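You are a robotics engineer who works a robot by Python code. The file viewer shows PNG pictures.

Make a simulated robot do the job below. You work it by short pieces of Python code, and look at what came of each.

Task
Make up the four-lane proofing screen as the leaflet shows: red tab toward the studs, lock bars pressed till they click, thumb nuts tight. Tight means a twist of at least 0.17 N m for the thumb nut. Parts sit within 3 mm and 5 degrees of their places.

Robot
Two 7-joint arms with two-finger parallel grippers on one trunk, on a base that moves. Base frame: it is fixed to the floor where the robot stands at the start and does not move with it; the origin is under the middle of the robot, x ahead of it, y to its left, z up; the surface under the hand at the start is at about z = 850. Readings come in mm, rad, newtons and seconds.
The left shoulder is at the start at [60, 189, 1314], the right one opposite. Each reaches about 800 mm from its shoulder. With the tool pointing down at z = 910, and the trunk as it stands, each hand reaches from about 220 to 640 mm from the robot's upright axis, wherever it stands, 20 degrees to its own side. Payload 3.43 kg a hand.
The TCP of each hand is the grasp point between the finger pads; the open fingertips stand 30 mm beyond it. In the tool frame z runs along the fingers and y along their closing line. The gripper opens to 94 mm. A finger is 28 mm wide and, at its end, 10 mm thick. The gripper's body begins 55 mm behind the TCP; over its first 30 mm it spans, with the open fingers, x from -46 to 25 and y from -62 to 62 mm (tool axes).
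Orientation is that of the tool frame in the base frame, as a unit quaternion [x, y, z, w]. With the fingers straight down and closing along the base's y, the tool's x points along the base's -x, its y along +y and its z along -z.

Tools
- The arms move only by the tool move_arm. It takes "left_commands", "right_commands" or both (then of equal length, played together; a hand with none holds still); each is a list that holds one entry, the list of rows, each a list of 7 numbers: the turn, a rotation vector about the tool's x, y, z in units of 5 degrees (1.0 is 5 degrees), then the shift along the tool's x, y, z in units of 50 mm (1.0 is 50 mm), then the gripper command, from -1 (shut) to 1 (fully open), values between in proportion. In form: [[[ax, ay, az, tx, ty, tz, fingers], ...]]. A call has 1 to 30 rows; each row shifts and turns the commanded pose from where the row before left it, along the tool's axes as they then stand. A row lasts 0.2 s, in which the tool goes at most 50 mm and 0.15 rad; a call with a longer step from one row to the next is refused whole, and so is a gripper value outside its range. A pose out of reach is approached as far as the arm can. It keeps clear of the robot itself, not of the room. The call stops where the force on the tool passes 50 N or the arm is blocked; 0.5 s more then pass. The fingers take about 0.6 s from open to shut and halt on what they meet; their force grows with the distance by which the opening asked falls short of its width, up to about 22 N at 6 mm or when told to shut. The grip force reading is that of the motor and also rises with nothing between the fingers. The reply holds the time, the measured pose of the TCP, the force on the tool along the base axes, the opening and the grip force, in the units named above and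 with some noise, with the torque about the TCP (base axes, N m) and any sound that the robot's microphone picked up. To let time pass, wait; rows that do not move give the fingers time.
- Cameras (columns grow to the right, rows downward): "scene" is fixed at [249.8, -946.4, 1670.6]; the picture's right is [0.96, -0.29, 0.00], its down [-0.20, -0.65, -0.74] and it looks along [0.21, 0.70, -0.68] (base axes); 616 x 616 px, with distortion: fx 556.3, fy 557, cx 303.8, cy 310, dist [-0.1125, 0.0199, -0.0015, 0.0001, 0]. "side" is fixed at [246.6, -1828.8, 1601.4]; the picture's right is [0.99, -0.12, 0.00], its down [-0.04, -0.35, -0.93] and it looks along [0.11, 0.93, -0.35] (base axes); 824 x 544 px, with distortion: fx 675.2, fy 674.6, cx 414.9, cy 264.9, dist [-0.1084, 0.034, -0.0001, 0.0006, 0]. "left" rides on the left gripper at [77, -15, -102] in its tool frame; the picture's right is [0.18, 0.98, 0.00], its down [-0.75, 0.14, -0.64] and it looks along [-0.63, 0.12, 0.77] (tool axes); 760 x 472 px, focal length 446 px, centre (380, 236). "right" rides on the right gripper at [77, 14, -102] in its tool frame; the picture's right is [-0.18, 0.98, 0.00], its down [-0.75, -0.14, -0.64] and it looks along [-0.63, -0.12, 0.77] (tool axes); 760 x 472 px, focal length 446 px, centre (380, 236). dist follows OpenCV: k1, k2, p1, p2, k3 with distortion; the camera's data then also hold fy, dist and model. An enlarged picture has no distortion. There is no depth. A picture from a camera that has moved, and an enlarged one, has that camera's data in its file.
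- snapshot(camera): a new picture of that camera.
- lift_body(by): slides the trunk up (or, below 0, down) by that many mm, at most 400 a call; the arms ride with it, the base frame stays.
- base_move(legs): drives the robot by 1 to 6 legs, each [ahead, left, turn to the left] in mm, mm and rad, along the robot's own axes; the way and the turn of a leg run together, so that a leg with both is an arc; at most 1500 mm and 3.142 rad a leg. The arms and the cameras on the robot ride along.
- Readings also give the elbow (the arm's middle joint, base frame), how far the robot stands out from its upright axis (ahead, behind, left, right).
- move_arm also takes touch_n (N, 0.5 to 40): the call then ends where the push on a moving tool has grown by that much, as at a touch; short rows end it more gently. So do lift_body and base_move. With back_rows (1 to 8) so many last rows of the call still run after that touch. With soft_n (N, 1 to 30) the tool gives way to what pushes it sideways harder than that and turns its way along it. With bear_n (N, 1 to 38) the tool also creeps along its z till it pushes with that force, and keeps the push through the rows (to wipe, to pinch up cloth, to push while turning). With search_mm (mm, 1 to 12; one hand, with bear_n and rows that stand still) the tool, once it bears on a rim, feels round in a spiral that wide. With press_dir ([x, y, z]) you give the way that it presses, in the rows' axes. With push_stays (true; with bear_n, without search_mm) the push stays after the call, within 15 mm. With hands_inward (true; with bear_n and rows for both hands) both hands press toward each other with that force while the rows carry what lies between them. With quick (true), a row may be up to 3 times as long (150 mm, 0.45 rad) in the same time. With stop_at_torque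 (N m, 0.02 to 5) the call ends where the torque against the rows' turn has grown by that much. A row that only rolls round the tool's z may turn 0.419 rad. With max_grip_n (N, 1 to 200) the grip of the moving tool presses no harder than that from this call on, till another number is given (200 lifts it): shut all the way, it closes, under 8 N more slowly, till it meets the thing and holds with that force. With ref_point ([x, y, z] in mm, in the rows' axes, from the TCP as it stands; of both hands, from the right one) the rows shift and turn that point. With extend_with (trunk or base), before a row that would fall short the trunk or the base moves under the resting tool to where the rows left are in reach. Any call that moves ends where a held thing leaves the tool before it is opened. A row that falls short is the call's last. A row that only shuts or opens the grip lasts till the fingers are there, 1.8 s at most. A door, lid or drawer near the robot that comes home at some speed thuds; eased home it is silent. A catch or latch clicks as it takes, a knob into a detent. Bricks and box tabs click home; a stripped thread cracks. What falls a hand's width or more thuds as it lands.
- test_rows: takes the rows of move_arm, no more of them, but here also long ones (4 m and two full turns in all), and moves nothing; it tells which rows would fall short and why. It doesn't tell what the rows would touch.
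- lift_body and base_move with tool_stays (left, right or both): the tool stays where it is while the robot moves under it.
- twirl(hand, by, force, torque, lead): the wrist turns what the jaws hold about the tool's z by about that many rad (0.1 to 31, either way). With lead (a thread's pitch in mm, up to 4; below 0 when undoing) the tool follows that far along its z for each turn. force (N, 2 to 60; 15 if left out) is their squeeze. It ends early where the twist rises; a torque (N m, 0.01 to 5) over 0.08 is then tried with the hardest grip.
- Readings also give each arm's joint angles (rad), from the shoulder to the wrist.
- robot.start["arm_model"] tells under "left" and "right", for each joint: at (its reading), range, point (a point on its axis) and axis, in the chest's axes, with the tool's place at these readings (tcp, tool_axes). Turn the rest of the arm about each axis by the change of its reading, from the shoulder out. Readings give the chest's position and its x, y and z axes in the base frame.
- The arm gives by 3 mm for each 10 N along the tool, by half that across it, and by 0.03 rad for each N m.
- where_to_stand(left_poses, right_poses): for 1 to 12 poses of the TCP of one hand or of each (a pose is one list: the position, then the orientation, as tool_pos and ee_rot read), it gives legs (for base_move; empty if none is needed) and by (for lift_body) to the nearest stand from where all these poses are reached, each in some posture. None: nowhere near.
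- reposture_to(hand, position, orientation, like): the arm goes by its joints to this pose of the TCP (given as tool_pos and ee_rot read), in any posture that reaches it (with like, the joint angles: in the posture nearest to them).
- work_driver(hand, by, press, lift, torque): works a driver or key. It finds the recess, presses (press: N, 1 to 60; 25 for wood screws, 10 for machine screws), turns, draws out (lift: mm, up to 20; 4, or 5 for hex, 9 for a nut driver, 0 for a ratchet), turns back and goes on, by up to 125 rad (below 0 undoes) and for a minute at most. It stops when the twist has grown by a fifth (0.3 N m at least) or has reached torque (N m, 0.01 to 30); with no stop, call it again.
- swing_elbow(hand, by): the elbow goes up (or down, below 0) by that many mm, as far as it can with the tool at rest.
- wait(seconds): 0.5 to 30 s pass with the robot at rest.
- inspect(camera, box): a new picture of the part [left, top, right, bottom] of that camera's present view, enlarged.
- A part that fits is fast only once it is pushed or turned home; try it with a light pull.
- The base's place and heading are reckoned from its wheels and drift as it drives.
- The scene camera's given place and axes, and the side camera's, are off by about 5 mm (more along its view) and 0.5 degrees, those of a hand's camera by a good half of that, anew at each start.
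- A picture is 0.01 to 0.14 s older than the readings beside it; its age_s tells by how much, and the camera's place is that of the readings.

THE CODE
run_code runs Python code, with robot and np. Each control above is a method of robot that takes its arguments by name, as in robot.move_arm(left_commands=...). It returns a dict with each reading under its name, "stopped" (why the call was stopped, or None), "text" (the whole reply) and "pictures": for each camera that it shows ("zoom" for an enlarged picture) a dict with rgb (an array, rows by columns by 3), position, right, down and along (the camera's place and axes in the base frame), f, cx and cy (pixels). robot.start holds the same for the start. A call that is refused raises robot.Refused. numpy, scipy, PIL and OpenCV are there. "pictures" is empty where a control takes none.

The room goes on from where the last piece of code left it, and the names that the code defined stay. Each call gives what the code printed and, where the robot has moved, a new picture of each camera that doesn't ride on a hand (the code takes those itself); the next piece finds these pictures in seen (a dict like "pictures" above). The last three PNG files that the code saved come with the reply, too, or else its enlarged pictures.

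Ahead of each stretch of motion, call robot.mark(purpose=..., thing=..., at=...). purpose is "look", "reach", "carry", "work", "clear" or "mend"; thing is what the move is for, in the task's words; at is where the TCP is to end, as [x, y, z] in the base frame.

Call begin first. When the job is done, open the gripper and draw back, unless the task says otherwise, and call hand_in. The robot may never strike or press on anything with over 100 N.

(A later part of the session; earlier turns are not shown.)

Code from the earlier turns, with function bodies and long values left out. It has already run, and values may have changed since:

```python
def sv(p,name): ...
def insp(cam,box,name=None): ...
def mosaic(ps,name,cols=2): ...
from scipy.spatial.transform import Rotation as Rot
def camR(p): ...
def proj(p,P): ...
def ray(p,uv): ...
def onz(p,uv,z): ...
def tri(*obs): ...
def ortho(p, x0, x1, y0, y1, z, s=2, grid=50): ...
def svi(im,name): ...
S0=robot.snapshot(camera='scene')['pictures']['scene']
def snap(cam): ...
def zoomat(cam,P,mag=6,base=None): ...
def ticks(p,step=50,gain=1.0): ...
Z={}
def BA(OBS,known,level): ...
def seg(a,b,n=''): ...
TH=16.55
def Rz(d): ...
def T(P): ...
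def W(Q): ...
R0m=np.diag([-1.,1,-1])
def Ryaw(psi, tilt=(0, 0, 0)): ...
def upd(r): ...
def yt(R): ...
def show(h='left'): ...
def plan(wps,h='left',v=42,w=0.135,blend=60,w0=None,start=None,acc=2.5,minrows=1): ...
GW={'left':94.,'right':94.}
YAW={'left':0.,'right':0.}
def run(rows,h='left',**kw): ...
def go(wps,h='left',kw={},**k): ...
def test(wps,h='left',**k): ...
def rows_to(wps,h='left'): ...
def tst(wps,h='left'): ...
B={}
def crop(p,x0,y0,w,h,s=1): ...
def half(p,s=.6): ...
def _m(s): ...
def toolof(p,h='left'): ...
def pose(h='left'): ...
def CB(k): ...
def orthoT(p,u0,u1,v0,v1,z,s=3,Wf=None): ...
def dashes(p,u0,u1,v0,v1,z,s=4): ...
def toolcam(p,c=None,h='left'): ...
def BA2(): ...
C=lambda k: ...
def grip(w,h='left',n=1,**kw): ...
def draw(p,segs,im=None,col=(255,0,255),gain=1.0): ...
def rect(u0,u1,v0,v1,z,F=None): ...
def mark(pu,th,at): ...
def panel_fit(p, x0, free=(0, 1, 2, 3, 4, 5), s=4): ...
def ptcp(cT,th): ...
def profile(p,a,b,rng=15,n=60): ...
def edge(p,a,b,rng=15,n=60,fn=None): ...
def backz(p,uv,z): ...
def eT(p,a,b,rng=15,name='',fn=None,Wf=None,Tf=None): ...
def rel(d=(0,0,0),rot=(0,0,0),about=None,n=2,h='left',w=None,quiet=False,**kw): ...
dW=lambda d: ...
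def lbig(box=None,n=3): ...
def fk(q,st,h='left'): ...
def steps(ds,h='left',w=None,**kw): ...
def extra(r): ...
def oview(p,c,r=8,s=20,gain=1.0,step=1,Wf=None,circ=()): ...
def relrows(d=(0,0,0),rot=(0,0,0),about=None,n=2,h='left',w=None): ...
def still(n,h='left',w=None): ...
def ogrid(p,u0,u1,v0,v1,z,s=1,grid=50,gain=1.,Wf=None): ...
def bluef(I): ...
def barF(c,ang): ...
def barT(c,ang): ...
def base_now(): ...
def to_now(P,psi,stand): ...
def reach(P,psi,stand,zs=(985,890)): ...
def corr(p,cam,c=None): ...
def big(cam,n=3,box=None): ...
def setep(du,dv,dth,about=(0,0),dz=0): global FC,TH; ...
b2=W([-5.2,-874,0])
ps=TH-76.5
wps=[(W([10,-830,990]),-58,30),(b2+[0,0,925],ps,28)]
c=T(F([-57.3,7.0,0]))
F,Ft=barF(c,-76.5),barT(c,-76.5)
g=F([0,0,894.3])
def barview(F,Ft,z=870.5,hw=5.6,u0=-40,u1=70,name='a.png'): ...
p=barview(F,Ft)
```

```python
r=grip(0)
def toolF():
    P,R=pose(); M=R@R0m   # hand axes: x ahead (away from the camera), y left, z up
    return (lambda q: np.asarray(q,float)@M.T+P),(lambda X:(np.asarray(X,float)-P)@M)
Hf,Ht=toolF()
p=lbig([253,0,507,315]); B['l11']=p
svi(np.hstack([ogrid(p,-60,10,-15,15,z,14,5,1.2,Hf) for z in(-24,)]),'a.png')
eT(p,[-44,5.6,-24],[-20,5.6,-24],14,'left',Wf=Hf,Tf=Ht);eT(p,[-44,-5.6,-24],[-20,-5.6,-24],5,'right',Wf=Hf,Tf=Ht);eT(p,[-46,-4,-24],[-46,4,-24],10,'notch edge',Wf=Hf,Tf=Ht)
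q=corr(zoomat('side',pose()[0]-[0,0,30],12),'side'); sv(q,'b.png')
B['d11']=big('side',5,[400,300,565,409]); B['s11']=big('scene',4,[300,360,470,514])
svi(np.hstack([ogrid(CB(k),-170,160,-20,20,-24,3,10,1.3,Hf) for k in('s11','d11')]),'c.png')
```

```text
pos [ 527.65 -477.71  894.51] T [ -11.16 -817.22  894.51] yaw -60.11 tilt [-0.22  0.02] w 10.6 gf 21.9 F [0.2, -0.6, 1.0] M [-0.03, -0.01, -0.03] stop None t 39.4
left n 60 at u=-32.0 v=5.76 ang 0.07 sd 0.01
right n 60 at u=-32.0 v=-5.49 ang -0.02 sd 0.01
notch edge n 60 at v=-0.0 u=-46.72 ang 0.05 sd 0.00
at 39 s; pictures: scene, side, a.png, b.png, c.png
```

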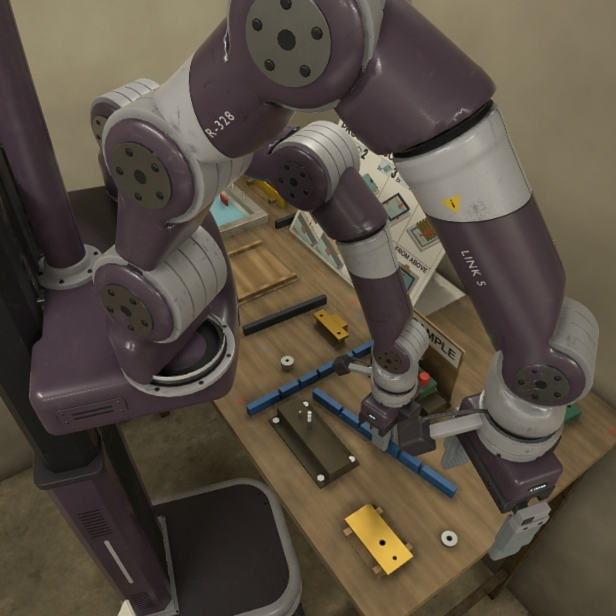

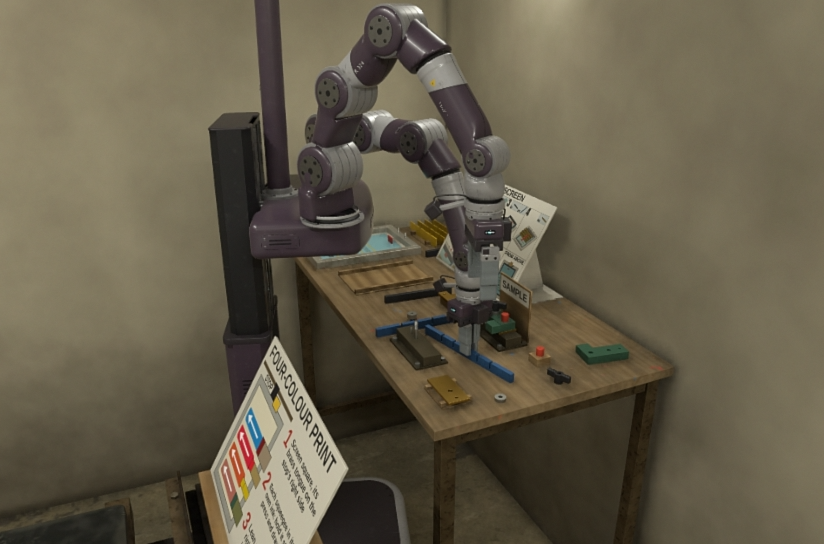

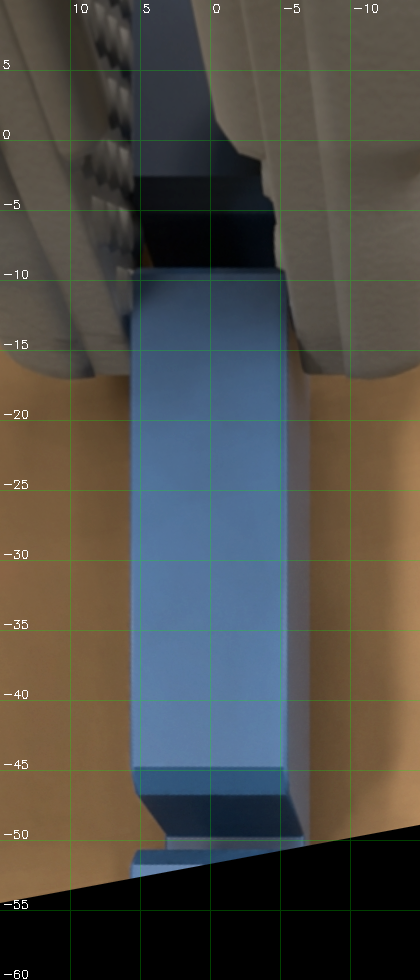

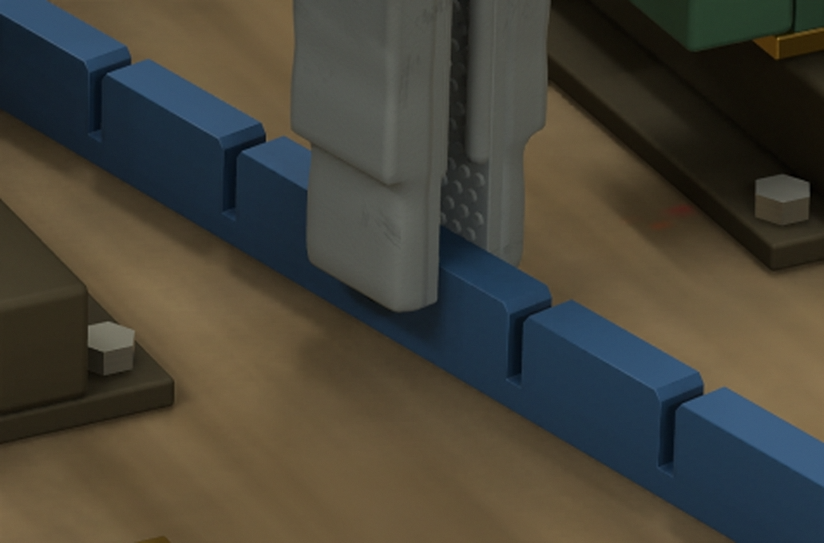

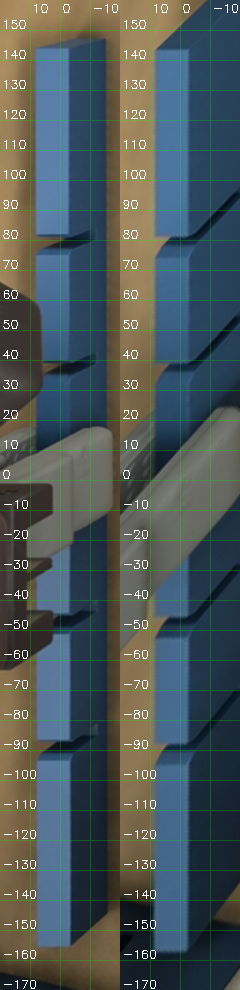

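```python
tc=toolcam(Z['l4'])
def onx(p,uv,x):
    o,d=ray(p,uv); return o+d*(x-o[0])/d[0]
print('body corners',onx(tc,(183,507),25),onx(tc,(1252,637),25),onx(tc,(35,728),25))
# wall: floor junction and room corner
d=corr(insp('side',[0,440,200,544]),'side'); s=corr(insp('scene',[0,420,120,540]),'scene')
svi(np.hstack([ogrid(d,-1000,-450,50,300,0,1.5,25,1.6),ogrid(s,-1000,-450,50,300,0,1.5,25,1.6),ogrid(corr(S0,'scene'),-700,-150,50,300,0,1.5,25,1.9)]),'a.png')
d=corr(insp('side',[400,130,500,240]),'side'); s=corr(insp('scene',[245,100,325,180]),'scene'); Z['dw']=d; Z['sw']=s
mosaic([ticks(d,gain=1.5),ticks(s,gain=1.5)],'b.png')
# side profile of the right hand
P,R=pose('right'); q=corr(big('side',6,[440,170,540,300]),'side')
Wr=lambda c: np.stack([-c[...,1],c[...,2],-c[...,0]],-1)@R.T+P
svi(ogrid(q,-40,230,-140,80,0,3.5,10,1.3,Wr),'c.png')
```

```text
body corners [ 25.   -45.64 -55.2 ] [ 25.    46.92 -54.95] [ 25.   -45.71 -73.58]
at 39 s; pictures: a.png, b.png, c.png
```

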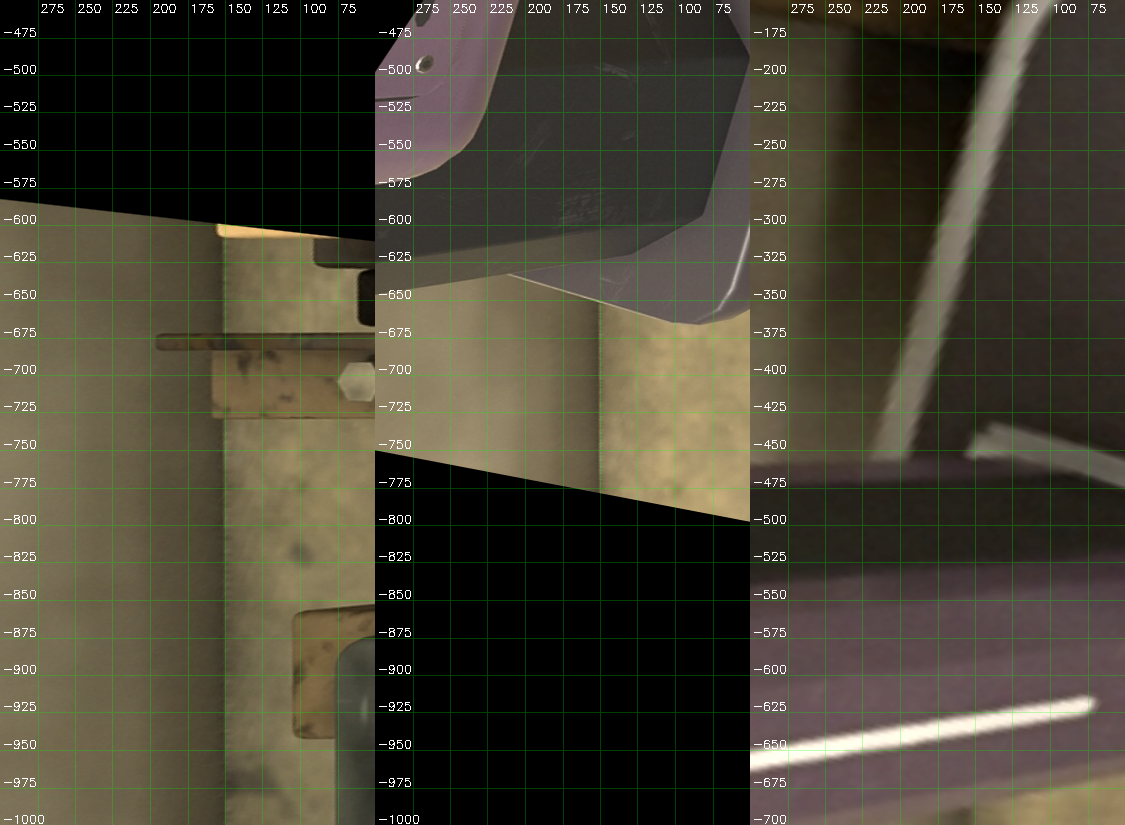

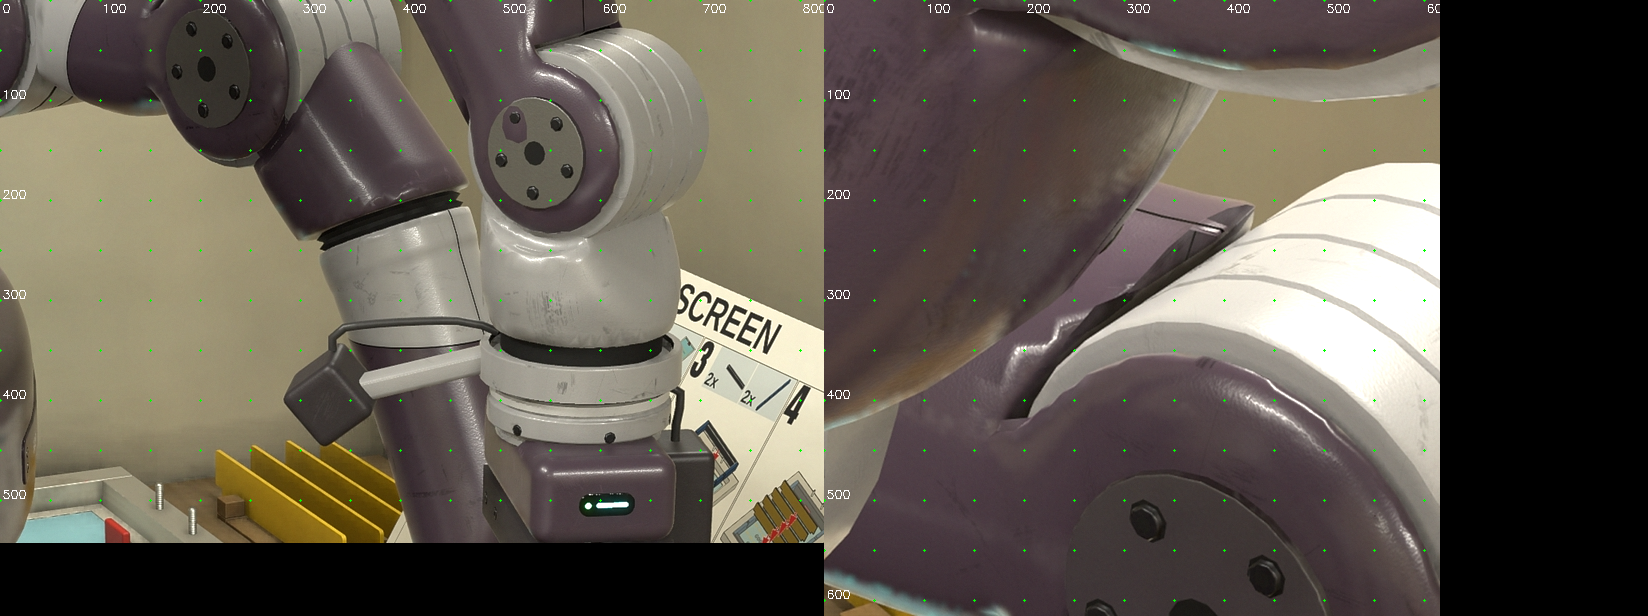

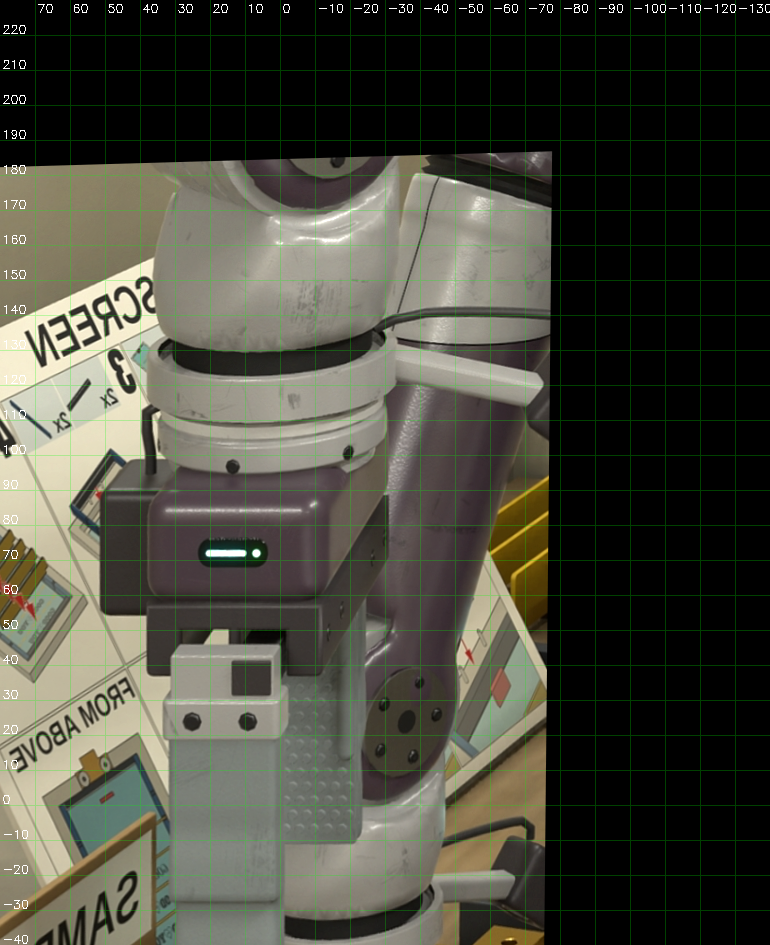

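```python
FR=dict(u=-1.6,v=-4.6,a=0.15)
def FW(q): return W(np.asarray(q,float)@Rz(FR['a']).T+[FR['u'],FR['v'],0])
def FT(P): return (T(P)-[FR['u'],FR['v'],0])@Rz(FR['a'])
def dF(d): return Rz(TH+FR['a'])@np.array(d,float)
def held(off,c,yaw=0,roll=0,pitch=0,w=0):
    """waypoint that puts the held point off (hand axes) at frame point c; roll/pitch about the frame's u/v"""
    psi=TH+FR['a']+yaw; t=dF([roll,pitch,0]); M=Ryaw(psi,t)@R0m
    return (FW(c)-M@np.array(off,float),psi,w,t)
OFF=np.array([-6.4,0,-44.0])  # bottom middle of the bar
P,R=pose()
fin=held(OFF,[-3,100.5,886],0,3,2)
mark('carry','blue lock bar',held(OFF,[0,105.3,860])[0])
wps=[(P+[0,0,85],ps,0),(W([15,-620,982]),-50,0),(W([60,-390,978]),-10,0),(W([10,-60,965]),14,0,dF([2,1,0])),held(OFF,[-3,98,912],0,3,2),fin]
test(wps,v=46)
rows,Q=plan(wps,v=46); print(T(Q[:,:3]))
if 'every row' in robot.test_rows(left_commands=[rows])['text']:
    r=go(wps,v=46)
    B['l12']=big('left'); svi(ticks(half(B['l12'],.5)),'a.png')
    B['d12']=big('side',6,[330,180,467,271]); svi(ticks(B['d12'],gain=1.3),'b.png')
```

```text
25 every row is in reach
[[ -11.16 -817.22  903.4 ]
 [ -11.16 -817.22  930.07]
 [  -9.12 -801.81  969.43]
 [  -3.53 -759.68  980.21]
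 [   2.32 -715.62  980.79]
 [   8.18 -671.56  981.34]
 [  14.7  -627.59  981.57]
 [  22.23 -583.78  981.3 ]
 [  30.57 -540.44  980.62]
 [  38.98 -497.46  979.87]
 [  47.39 -454.48  979.12]
 [  53.79 -410.63  978.22]
 [  54.56 -366.23  976.95]
 [  49.71 -322.1   975.33]
 [  43.06 -278.18  973.59]
 [  36.4  -234.26  971.86]
 [  29.75 -190.34  970.13]
 [  23.09 -146.42  968.4 ]
 [  16.57 -102.49  966.65]
 [  11.42  -58.38  964.59]
 [   7.99  -14.13  962.16]
 [   5.87   30.19  959.44]
 [   3.87   74.2   953.94]
 [   3.08   92.77  938.54]
 [   3.07   93.62  929.69]]
pos [278.78 400.79 929.2 ] T [  0.52  95.78 929.2 ] yaw 16.79 tilt [2.13 2.74] w 10.6 gf 21.8 F [0.3, -1.3, -0.9] M [-0.04, -0.01, -0.02] stop None t 46.4
  rows 25 err [-3.06  1.35 -0.49]
at 46 s; pictures: scene, side, a.png, b.png
```

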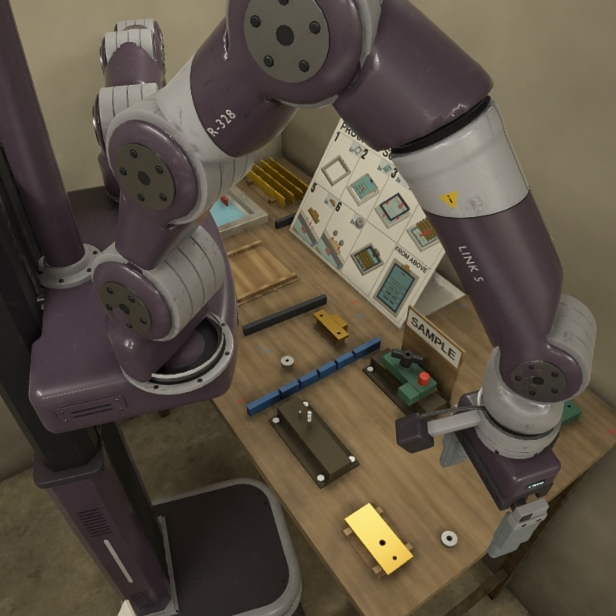

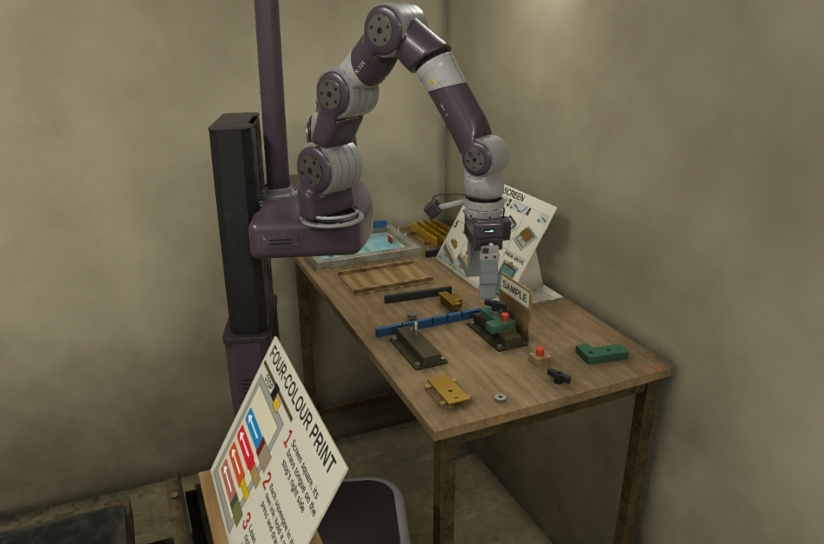

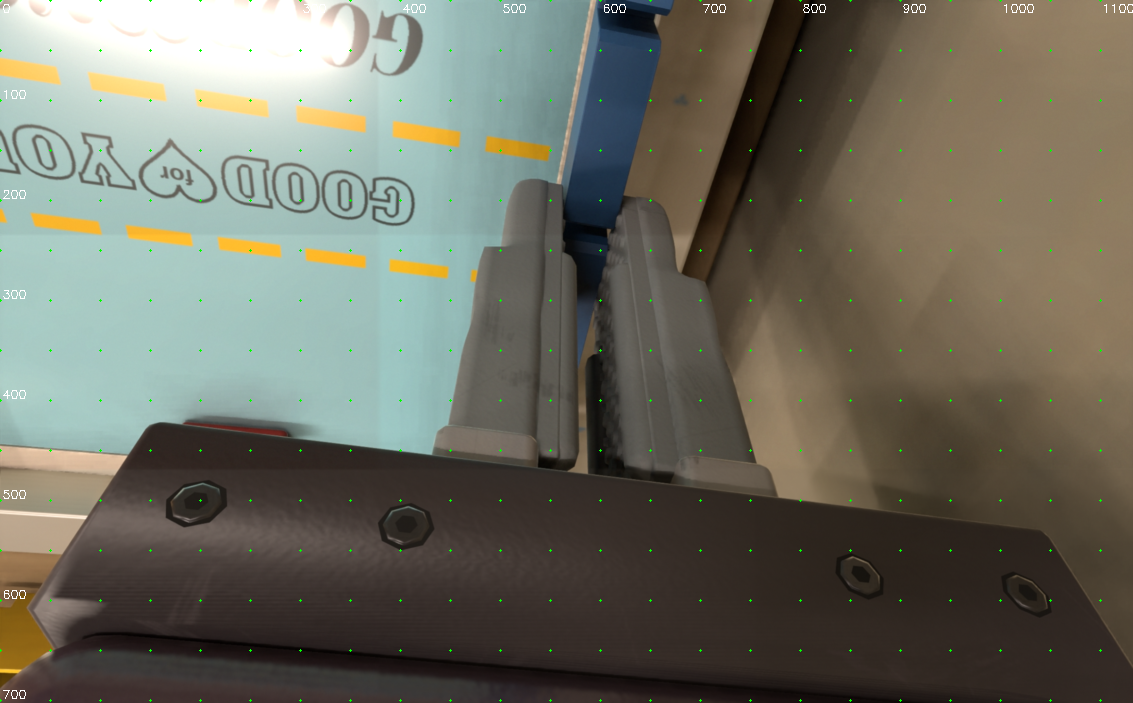

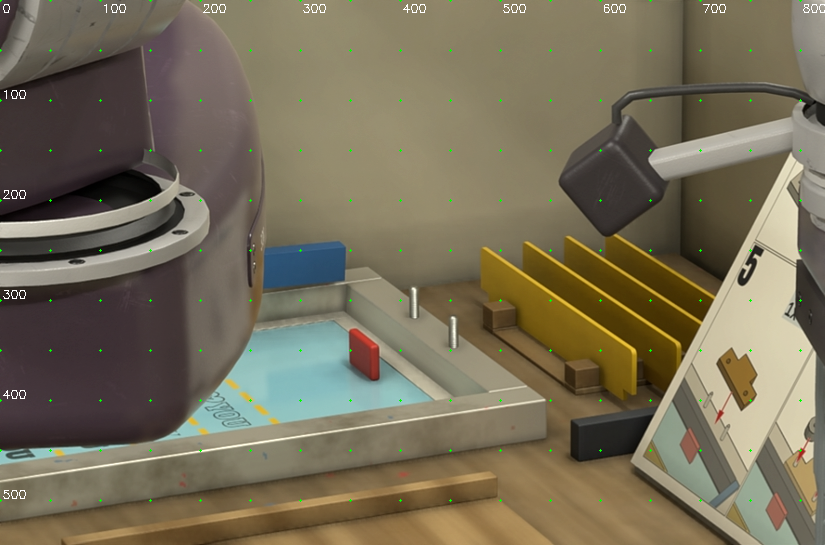

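```python
def pfit(p,free=(0,1,2,3)):
    x=panel_fit(p,[*FW([0,0,853.5]),TH+FR['a']+180,0,0],free=free); print('panel',FT(x[0][:3]),'ang %.2f'%(x[0][3]-180-TH-FR['a']),x[0][4:],x[1:]); return x[0]
def eF(p,a,b,rng=12,name=''): return eT(p,a,b,rng,name,Wf=FW,Tf=FT)
def eH(p,a,b,rng=12,name=''):
    Hf,Ht=toolF(); return eT(p,a,b,rng,name,Wf=Hf,Tf=Ht)
def ends(L=149.3):
    Hf,Ht=toolF(); print('held ends',*[FT(Hf(OFF+[s*L,0,0])) for s in(-1,0,1)],'tip z %.1f'%Hf([0,0,-30])[2])
p=CB('l12'); x=pfit(p); pfit(p,range(6))
eF(p,[-30,134.8,873],[35,134.8,873],30,'left outer')
eF(p,[150.3,-85,873],[150.3,-40,873],8,'far inner'); eF(p,[174.3,-100,873],[174.3,-70,873],8,'far outer')
eH(p,[-43,5.6,-23],[-20,5.6,-23],14,'bar left');eH(p,[-43,-5.6,-23],[-20,-5.6,-23],5,'bar right');eH(p,[-45,-4,-23],[-45,4,-23],8,'notch');eH(p,[-9.7,-3,-23],[-9.7,3,-23],8,'notch0')
ends()
Hf,Ht=toolF()
def boxs(c,d,F):
    return rect(c[0]-d[0],c[0]+d[0],c[1]-d[1],c[1]+d[1],c[2],F)+rect(c[0]-d[0],c[0]+d[0],c[1]-d[1],c[1]+d[1],c[2]+d[2],F)
q=corr(zoomat('side',FW([140,105,880]),16),'side')
svi(draw(q,boxs(OFF,[149.3,5.6,21],Hf)+rect(-150.3,150.3,-111,111,873,FW),gain=1.3),'a.png')
```

```text
panel [ -0.47   2.02 853.73] ang 0.08 [0. 0.] (10, 0.12630047036287806)
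panel [ -0.4    2.03 853.42] ang 0.03 [0.3  0.07] (10, 0.1088419739485289)
left outer n 46 at u=-5.0 v=136.26 ang -0.02 sd 0.01
far inner n 37 at v=-58.7 u=149.32 ang 0.08 sd 0.07
far outer n 21 at v=-75.1 u=174.36 ang 0.27 sd 0.03
bar left n 60 at u=-31.7 v=5.36 ang -0.38 sd 0.01
bar right n 60 at u=-31.7 v=-5.61 ang -0.37 sd 0.04
notch n 59 at v=-0.0 u=-44.46 ang -0.91 sd 0.04
notch0 n 53 at v=0.4 u=-9.16 ang -1.41 sd 0.01
held ends [-154.76  102.16  890.74] [ -5.56 102.53 885.51] [143.65 102.9  880.27] tip z 899.3
at 46 s; pictures: a.png
```

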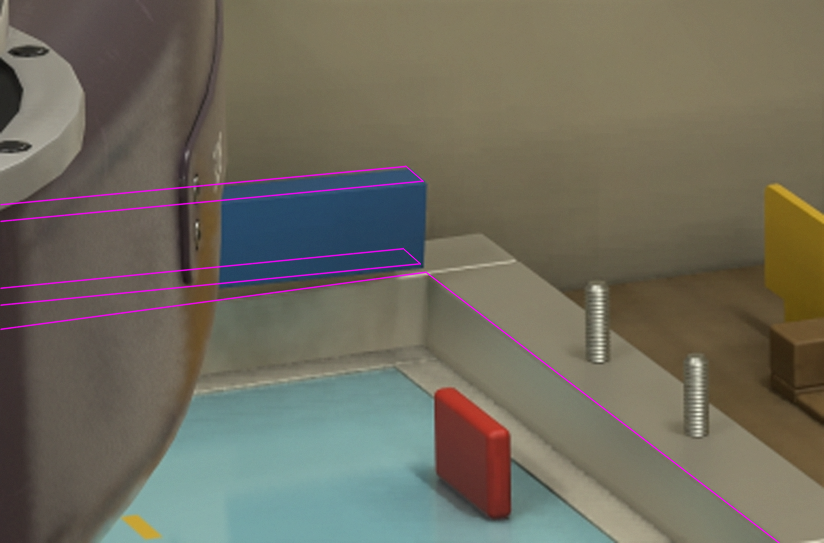

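```python
FR.update(u=-2.1,v=-3.1); OFF=np.array([-5.9,-0.3,-44.0])
def chain(segs,h='left'):
    """segs: (d, rot, about_hand_offset, n) in frame axes -> rows"""
    p,R=pose(h); rows=[]; g=float(np.clip(GW[h]/47-1,-1,1))
    for d,rot,ab,n in segs:
        c=p+(R@R0m)@np.array(ab,float); p0,R0_=p.copy(),R.copy(); YAW[h]+=rot[2]
        for s in np.arange(1,n+1)/n:
            dR=Rot.from_rotvec(np.radians(dF(rot))*s).as_matrix(); p2=c+dR@(p0-c)+dF(d)*s; R2=dR@R0_
            rows.append([float(x) for x in np.r_[np.degrees(Rot.from_matrix(R.T@R2).as_rotvec())/5,R.T@(p2-p)/50,g]]); p,R=p2,R2
    return rows
Z3=(0,0,0)
def do(segs,hold=0,**kw):
    r=run(chain(segs)+still(hold),**kw); show(); extra(r); return r
r=do([([1.5,1.2,-5],(0,0,.25),OFF,1),([0,0,-7.5],Z3,OFF,2),([6,0,0],Z3,OFF,5)],touch_n=2.5); ends()
def sidechk(c,name='a.png',L=149.3):
    Hf,Ht=toolF(); q=corr(zoomat('side',FW(c),16),'side')
    svi(draw(q,boxs(OFF,[L,5.6,21],Hf)+rect(-150.3,150.3,-111,111,873,FW),gain=1.3),name)
sidechk([140,105,880])
```

```text
pos [284.66 404.35 918.09] T [  7.16  97.51 918.09] yaw 17.25 tilt [2.3  2.71] w 10.6 gf 21.3 F [-2.4, -1.5, 0.0] M [0.04, 0.01, -0.04] stop None t 48.5
held ends [-147.06  100.96  879.32] [  2.15 102.52 874.36] [151.36 104.07 869.39] tip z 888.1
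at 48 s; pictures: scene, side, a.png
```

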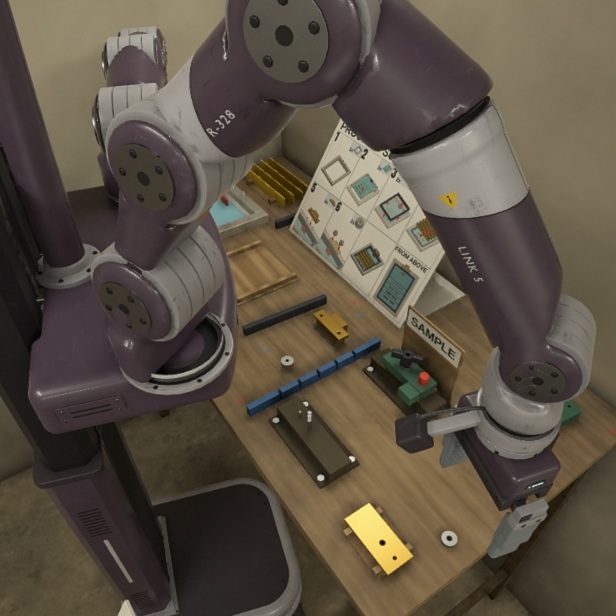

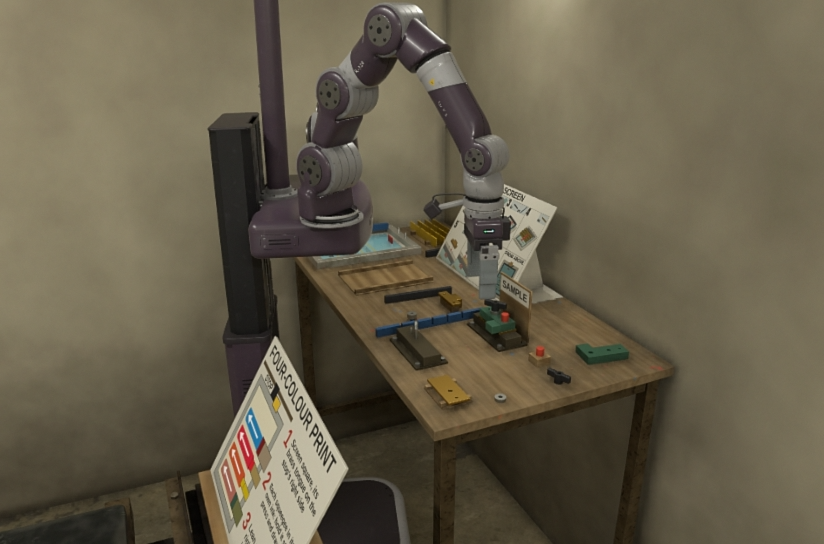

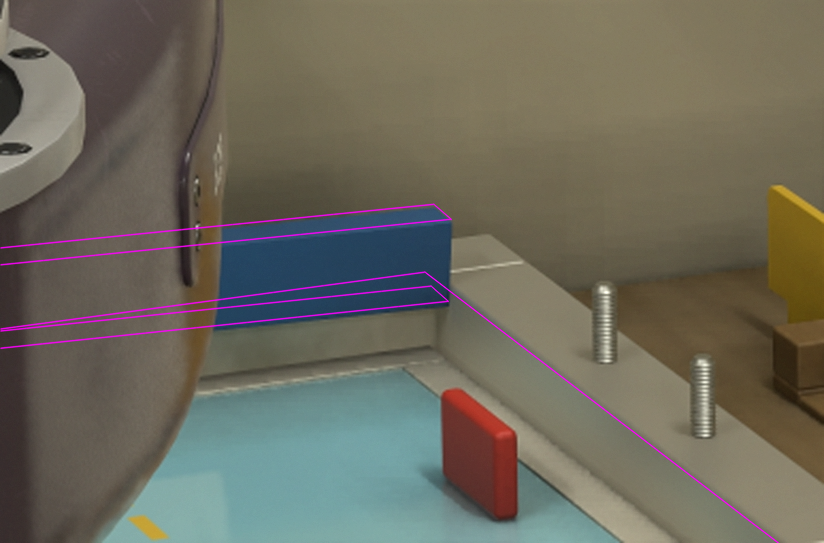

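```python
def refit(p,side=1,upd_=True):
    x=pfit(p); e=eF(p,[-28,134.8*side,873],[25,134.8*side,873],30,'outer')
    return x
p=lbig([0,0,760,315]); x=refit(p)
eH(p,[-43,5.6,-23],[-20,5.6,-23],14,'bar left');eH(p,[-43,-5.6,-23],[-20,-5.6,-23],5,'bar right');eH(p,[-45,-4,-23],[-45,4,-23],8,'notch')
```

```text
panel [  1.12   0.46 853.97] ang 0.03 [0. 0.] (9, 0.1954193892238436)
outer n 55 at u=-3.8 v=134.68 ang -0.02 sd 0.01
bar left n 60 at u=-31.7 v=5.40 ang -0.37 sd 0.01
bar right n 60 at u=-31.6 v=-5.59 ang -0.41 sd 0.03
notch n 59 at v=0.0 u=-44.46 ang -1.09 sd 0.04
at 48 s; pictures: 534_zoom.png, 535_zoom.png, 536_zoom.png
```

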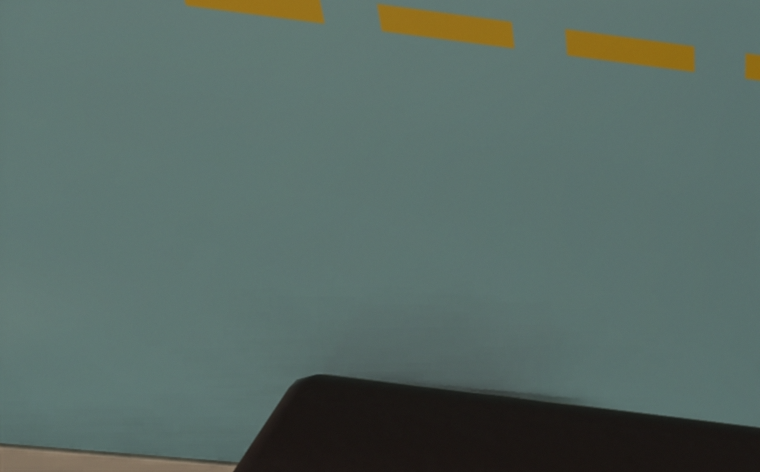

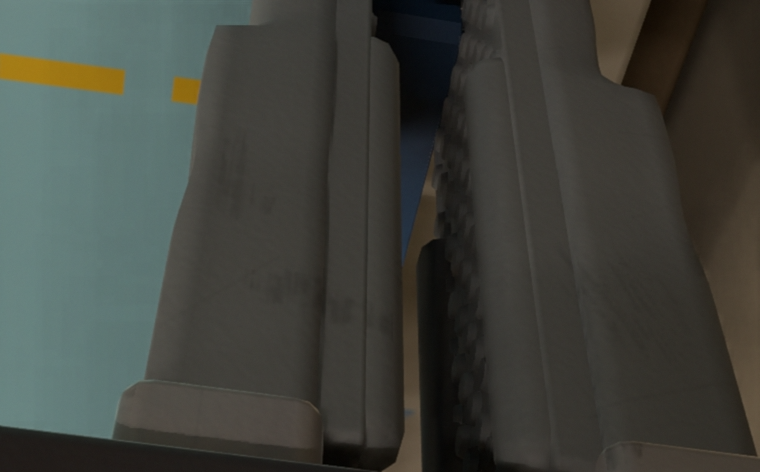

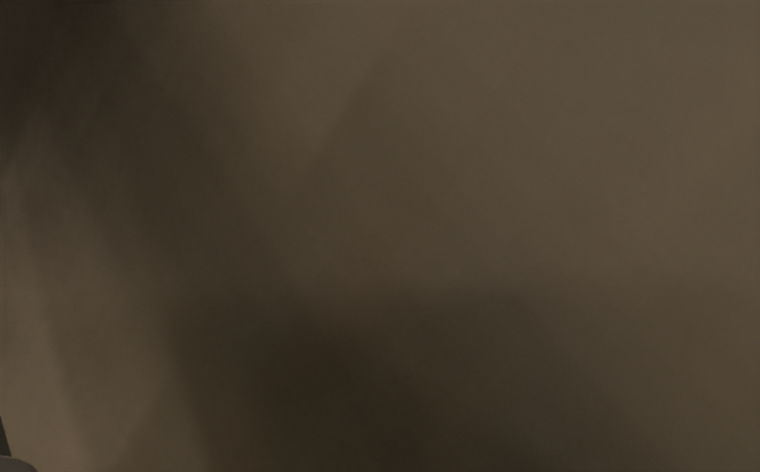

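```python
FR.update(u=-1.0)
E=OFF+[149.3,0,0]
r=do([([-0.3,0,-2],(0,-1.95,0),E,3),([0,2.2,-4],(-1.3,0,-.1),OFF,3),([0,0,-2.6],Z3,OFF,2)],touch_n=4); ends()
sidechk([140,105,880])
p=lbig([0,0,760,315]); x=refit(p); sv(half(p,.45),'b.png')
```

```text
pos [281.29 407.29 904.42] T [  4.78 101.3  904.42] yaw 16.82 tilt [1.63 0.63] w 10.6 gf 22.4 F [0.8, -1.7, -1.0] M [-0.1, 0.07, -0.2] stop None t 50.5
held ends [-149.25  105.1   860.77] [  0.05 105.41 860.44] [149.35 105.72 860.11] tip z 874.4
panel [ -1.09   1.86 853.59] ang -0.06 [0. 0.] (9, 0.20957329976803862)
outer n 44 at u=-8.5 v=135.95 ang -0.22 sd 0.01
at 51 s; pictures: scene, side, a.png, b.png
```

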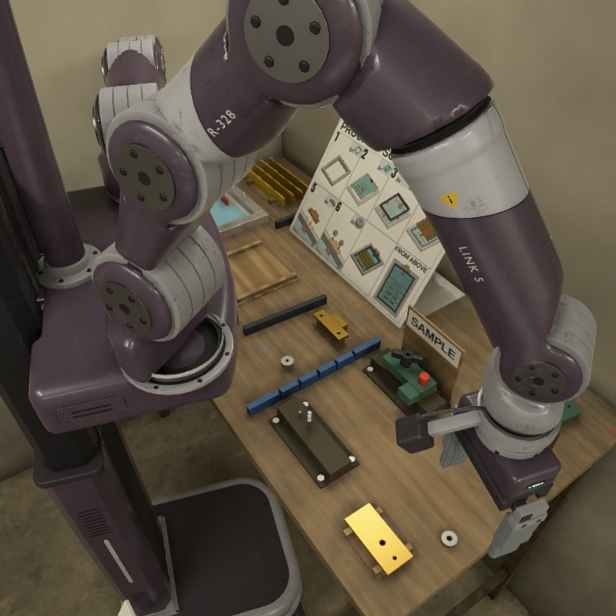

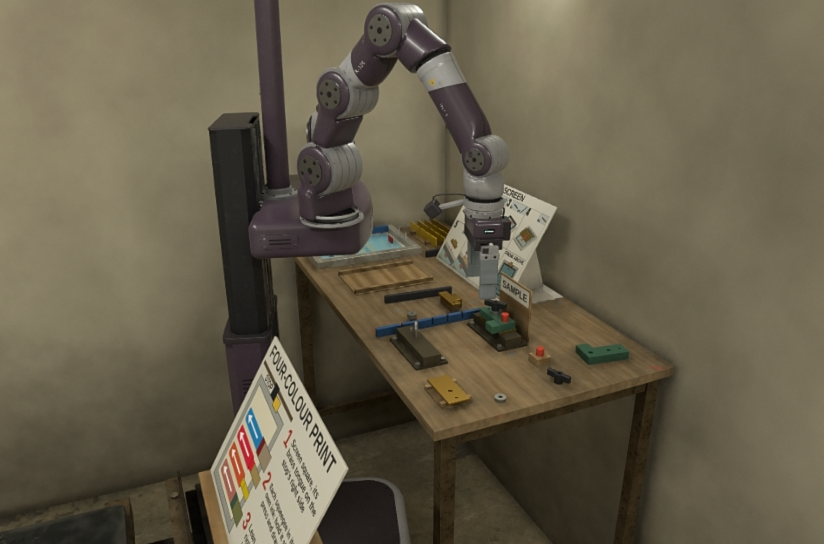

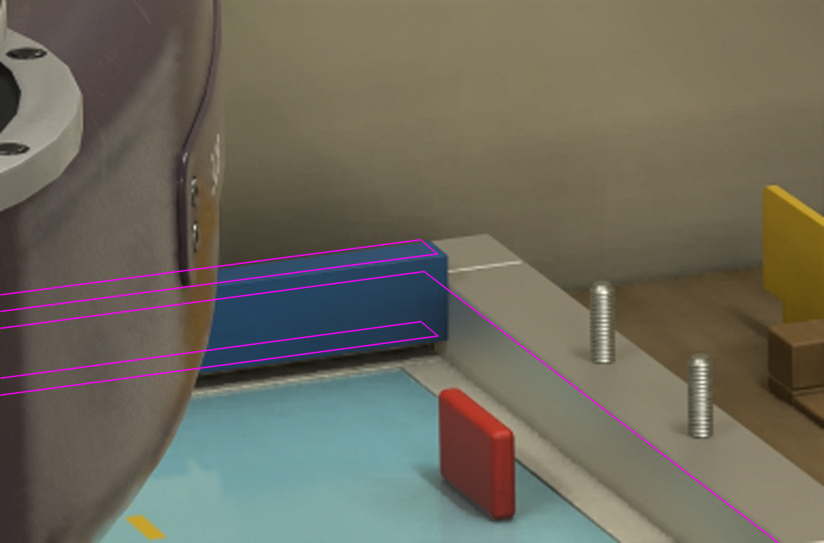

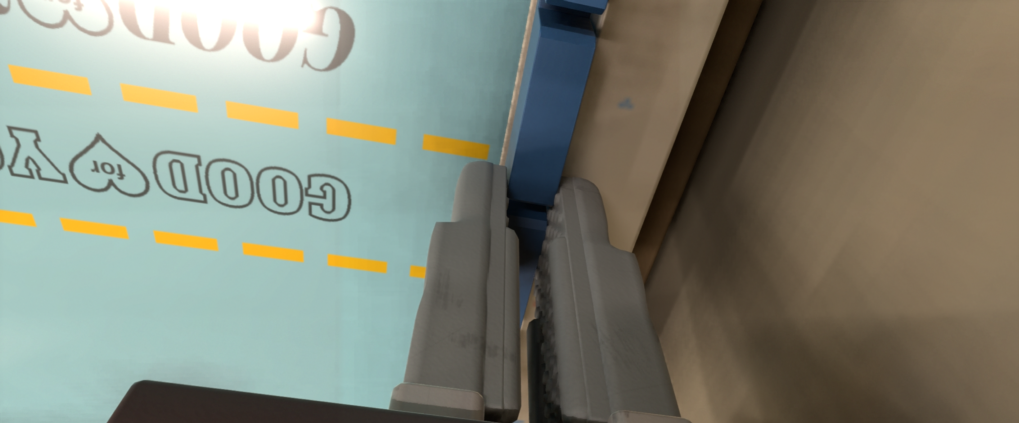

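```python
r=run(relrows([0,0,-.8],n=1)+still(1,w=17)); show(); extra(r)
sidechk([140,105,880])
p=lbig([0,0,760,315]); x=refit(p); sv(half(p,.45),'b.png')
svi(ogrid(p,-55,20,85,145,874.5,10,5,1.4,FW),'c.png')
```

```text
pos [280.2  407.29 904.48] T [  3.74 101.6  904.48] yaw 17.36 tilt [1.54 0.54] w 16.8 gf 0.1 F [-0.6, 0.4, 0.5] M [-0.01, -0.02, -0.01] stop None t 51.2
panel [ -1.01   1.18 854.31] ang -0.07 [0. 0.] (9, 0.17874171520404047)
outer n 42 at u=-9.4 v=135.76 ang -0.17 sd 0.01
at 51 s; pictures: scene, side, a.png, b.png, c.png
```

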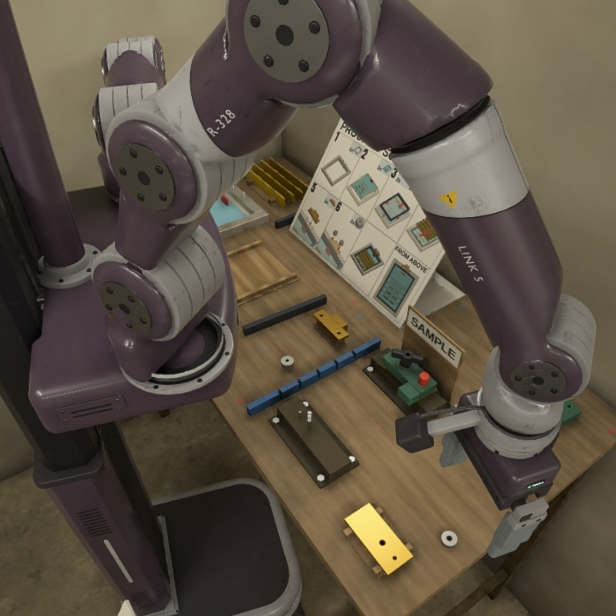

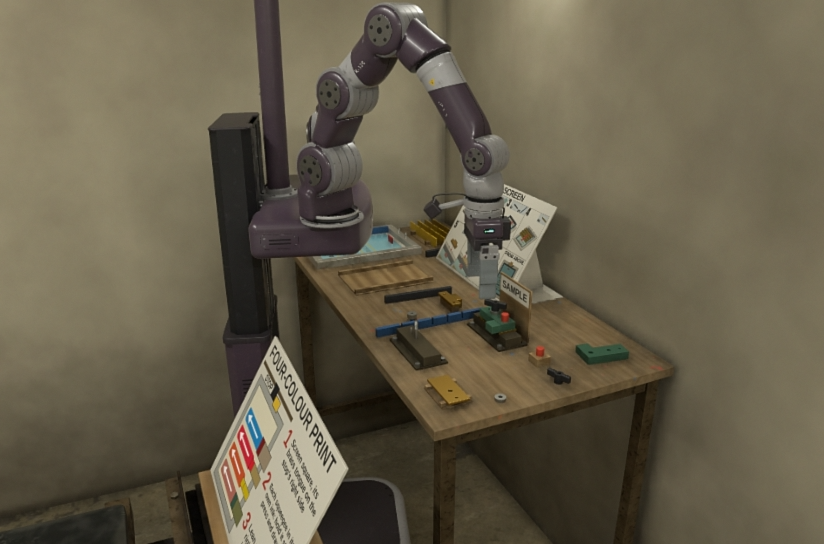

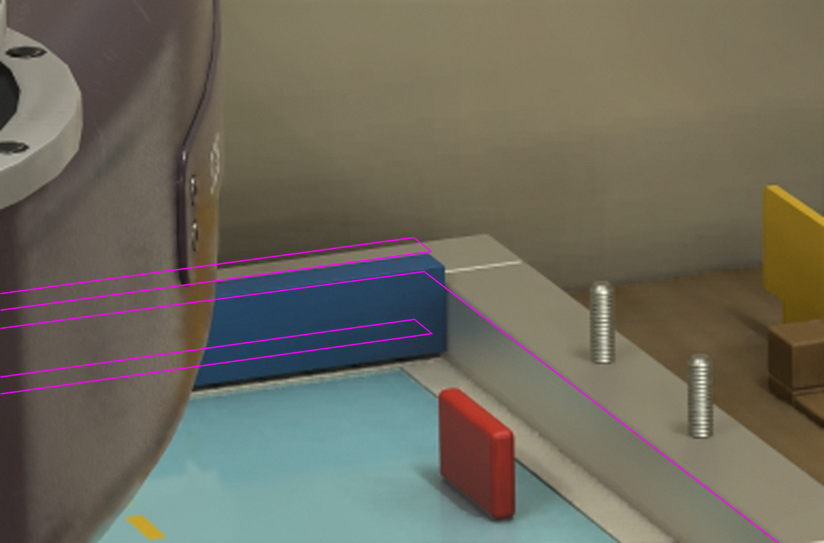

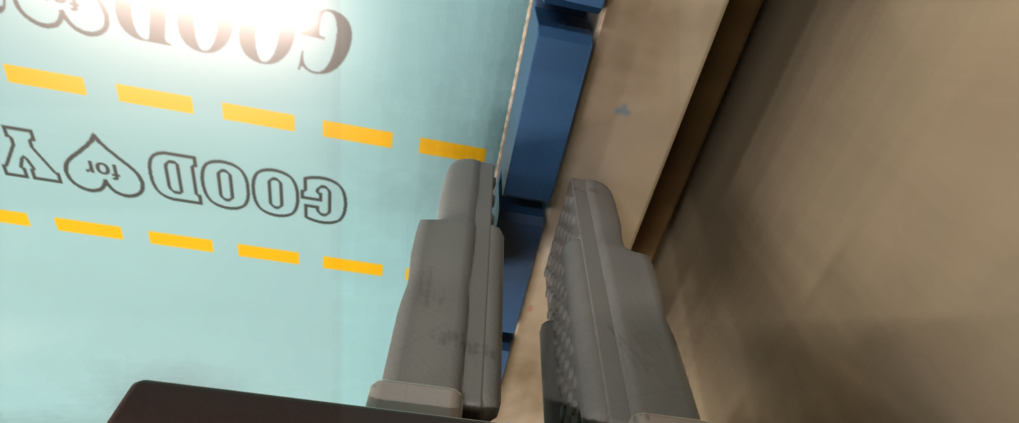

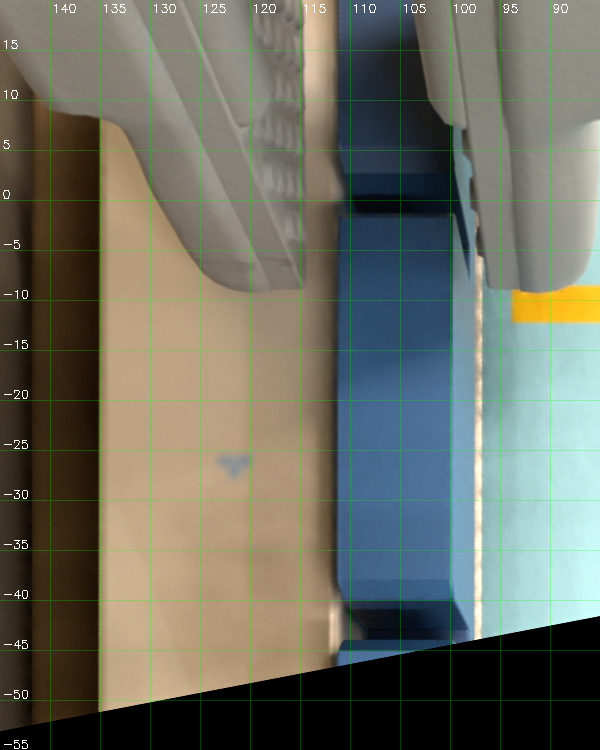

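```python
FR.update(u=-1.3,v=-2.3,a=0.0)
mark('work','blue lock bar',FW([0,102.5,904.5]))
P,R=pose(); top=held([0,0,-30],[0,102.5,884],0,0.8,0)
rows=relrows([0,0,8],n=1); run_rows=rows+plan([top],start=(P+[0,0,8],R),v=20)[0]
r=run(run_rows); YAW['left']=top[1]; show()
r=steps([[0,0,-4]]+[[0,0,-2]]*9,touch_n=25); print(r['text'])
sidechk([140,105,880])
p=lbig([0,0,760,315]); x=refit(p)
svi(ogrid(p,-55,20,85,145,874.5,10,5,1.4,FW),'c.png')
```

```text
pos [277.45 403.93 913.55] T [  0.14  99.17 913.55] yaw 16.33 tilt [1.08 0.2 ] w 0.1 gf 17.0 F [0.2, -0.3, -0.1] M [0.01, 0.01, 0.01] stop None t 52.1
pos [277.9  404.23 908.96] T [  0.65  99.32 908.96] yaw 16.28 tilt [1.46 0.31] w 0.1 gf 17.0 F [1.1, 0.2, 3.9] M [0.0, 0.02, -0.02] stop stopped in row 9 (left hand): the force on the tool changed by as much as was asked; the commanded pose now lies on the row's line, as far along as the tool got t 54.5
  moved [ 0.45  0.3  -4.58]
  >> heard: snap
  >> stopped in row 9 (left hand): the force on the tool changed by as much as was asked; the commanded pose now lies on the row's line, as far along as the tool got
clock: 54.5
left_tool_pos: [277.8, 404.1, 908.8]
left_ee_rot: [-0.142, 0.99, 0.012, -0.002]
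left_wrist_force: [1.1, 0.2, 3.9]
left_torque: [0.0, 0.02, -0.02]
left_width: 0.1
left_gripper_force: 17.0
left_joint angles: [1.485, 1.408, 0.161, 0.878, -0.014, 0.67, -1.187]
left_elbow: [262.4, 202.3, 1300.1]
right_tool_pos: [494.0, -735.6, 1165.7]
right_ee_rot: [0.003, 1.0, 0.0, -0.001]
right_wrist_force: [-0.8, 0.9, 0.2]
right_torque: [0.01, -0.01, 0.04]
right_width: 93.8
right_gripper_force: 0.1
right_joint angles: [0.75, 0.353, 0.234, 1.934, -0.002, 0.621, -0.75]
right_elbow: [355.6, -609.1, 1566.7]
left joints allow a turn about the tool's z of: [1.745, -4.189]
trunk travel left (down, up): [-881.0, 109.0]
robot x, y, heading: [177.2, -300.7, -0.005]
stands out: [376.0, 242.0, 759.0, 494.0]
chest position: [173.1, -301.9, 1307.5]
chest axes: [[1.0, -0.0029, -0.0002], [0.0029, 1.0, -0.0002], [0.0002, 0.0002, 1.0]]
heard: snap
stopped in row 9 (left hand): the force on the tool changed by as much as was asked; the commanded pose now lies on the row's line, as far along as the tool got
panel [ -0.68  -0.25 854.62] ang -0.07 [0. 0.] (9, 0.22081534620326693)
outer n 60 at u=-1.6 v=134.33 ang -0.10 sd 0.01
at 55 s; pictures: scene, side, a.png, c.png
```

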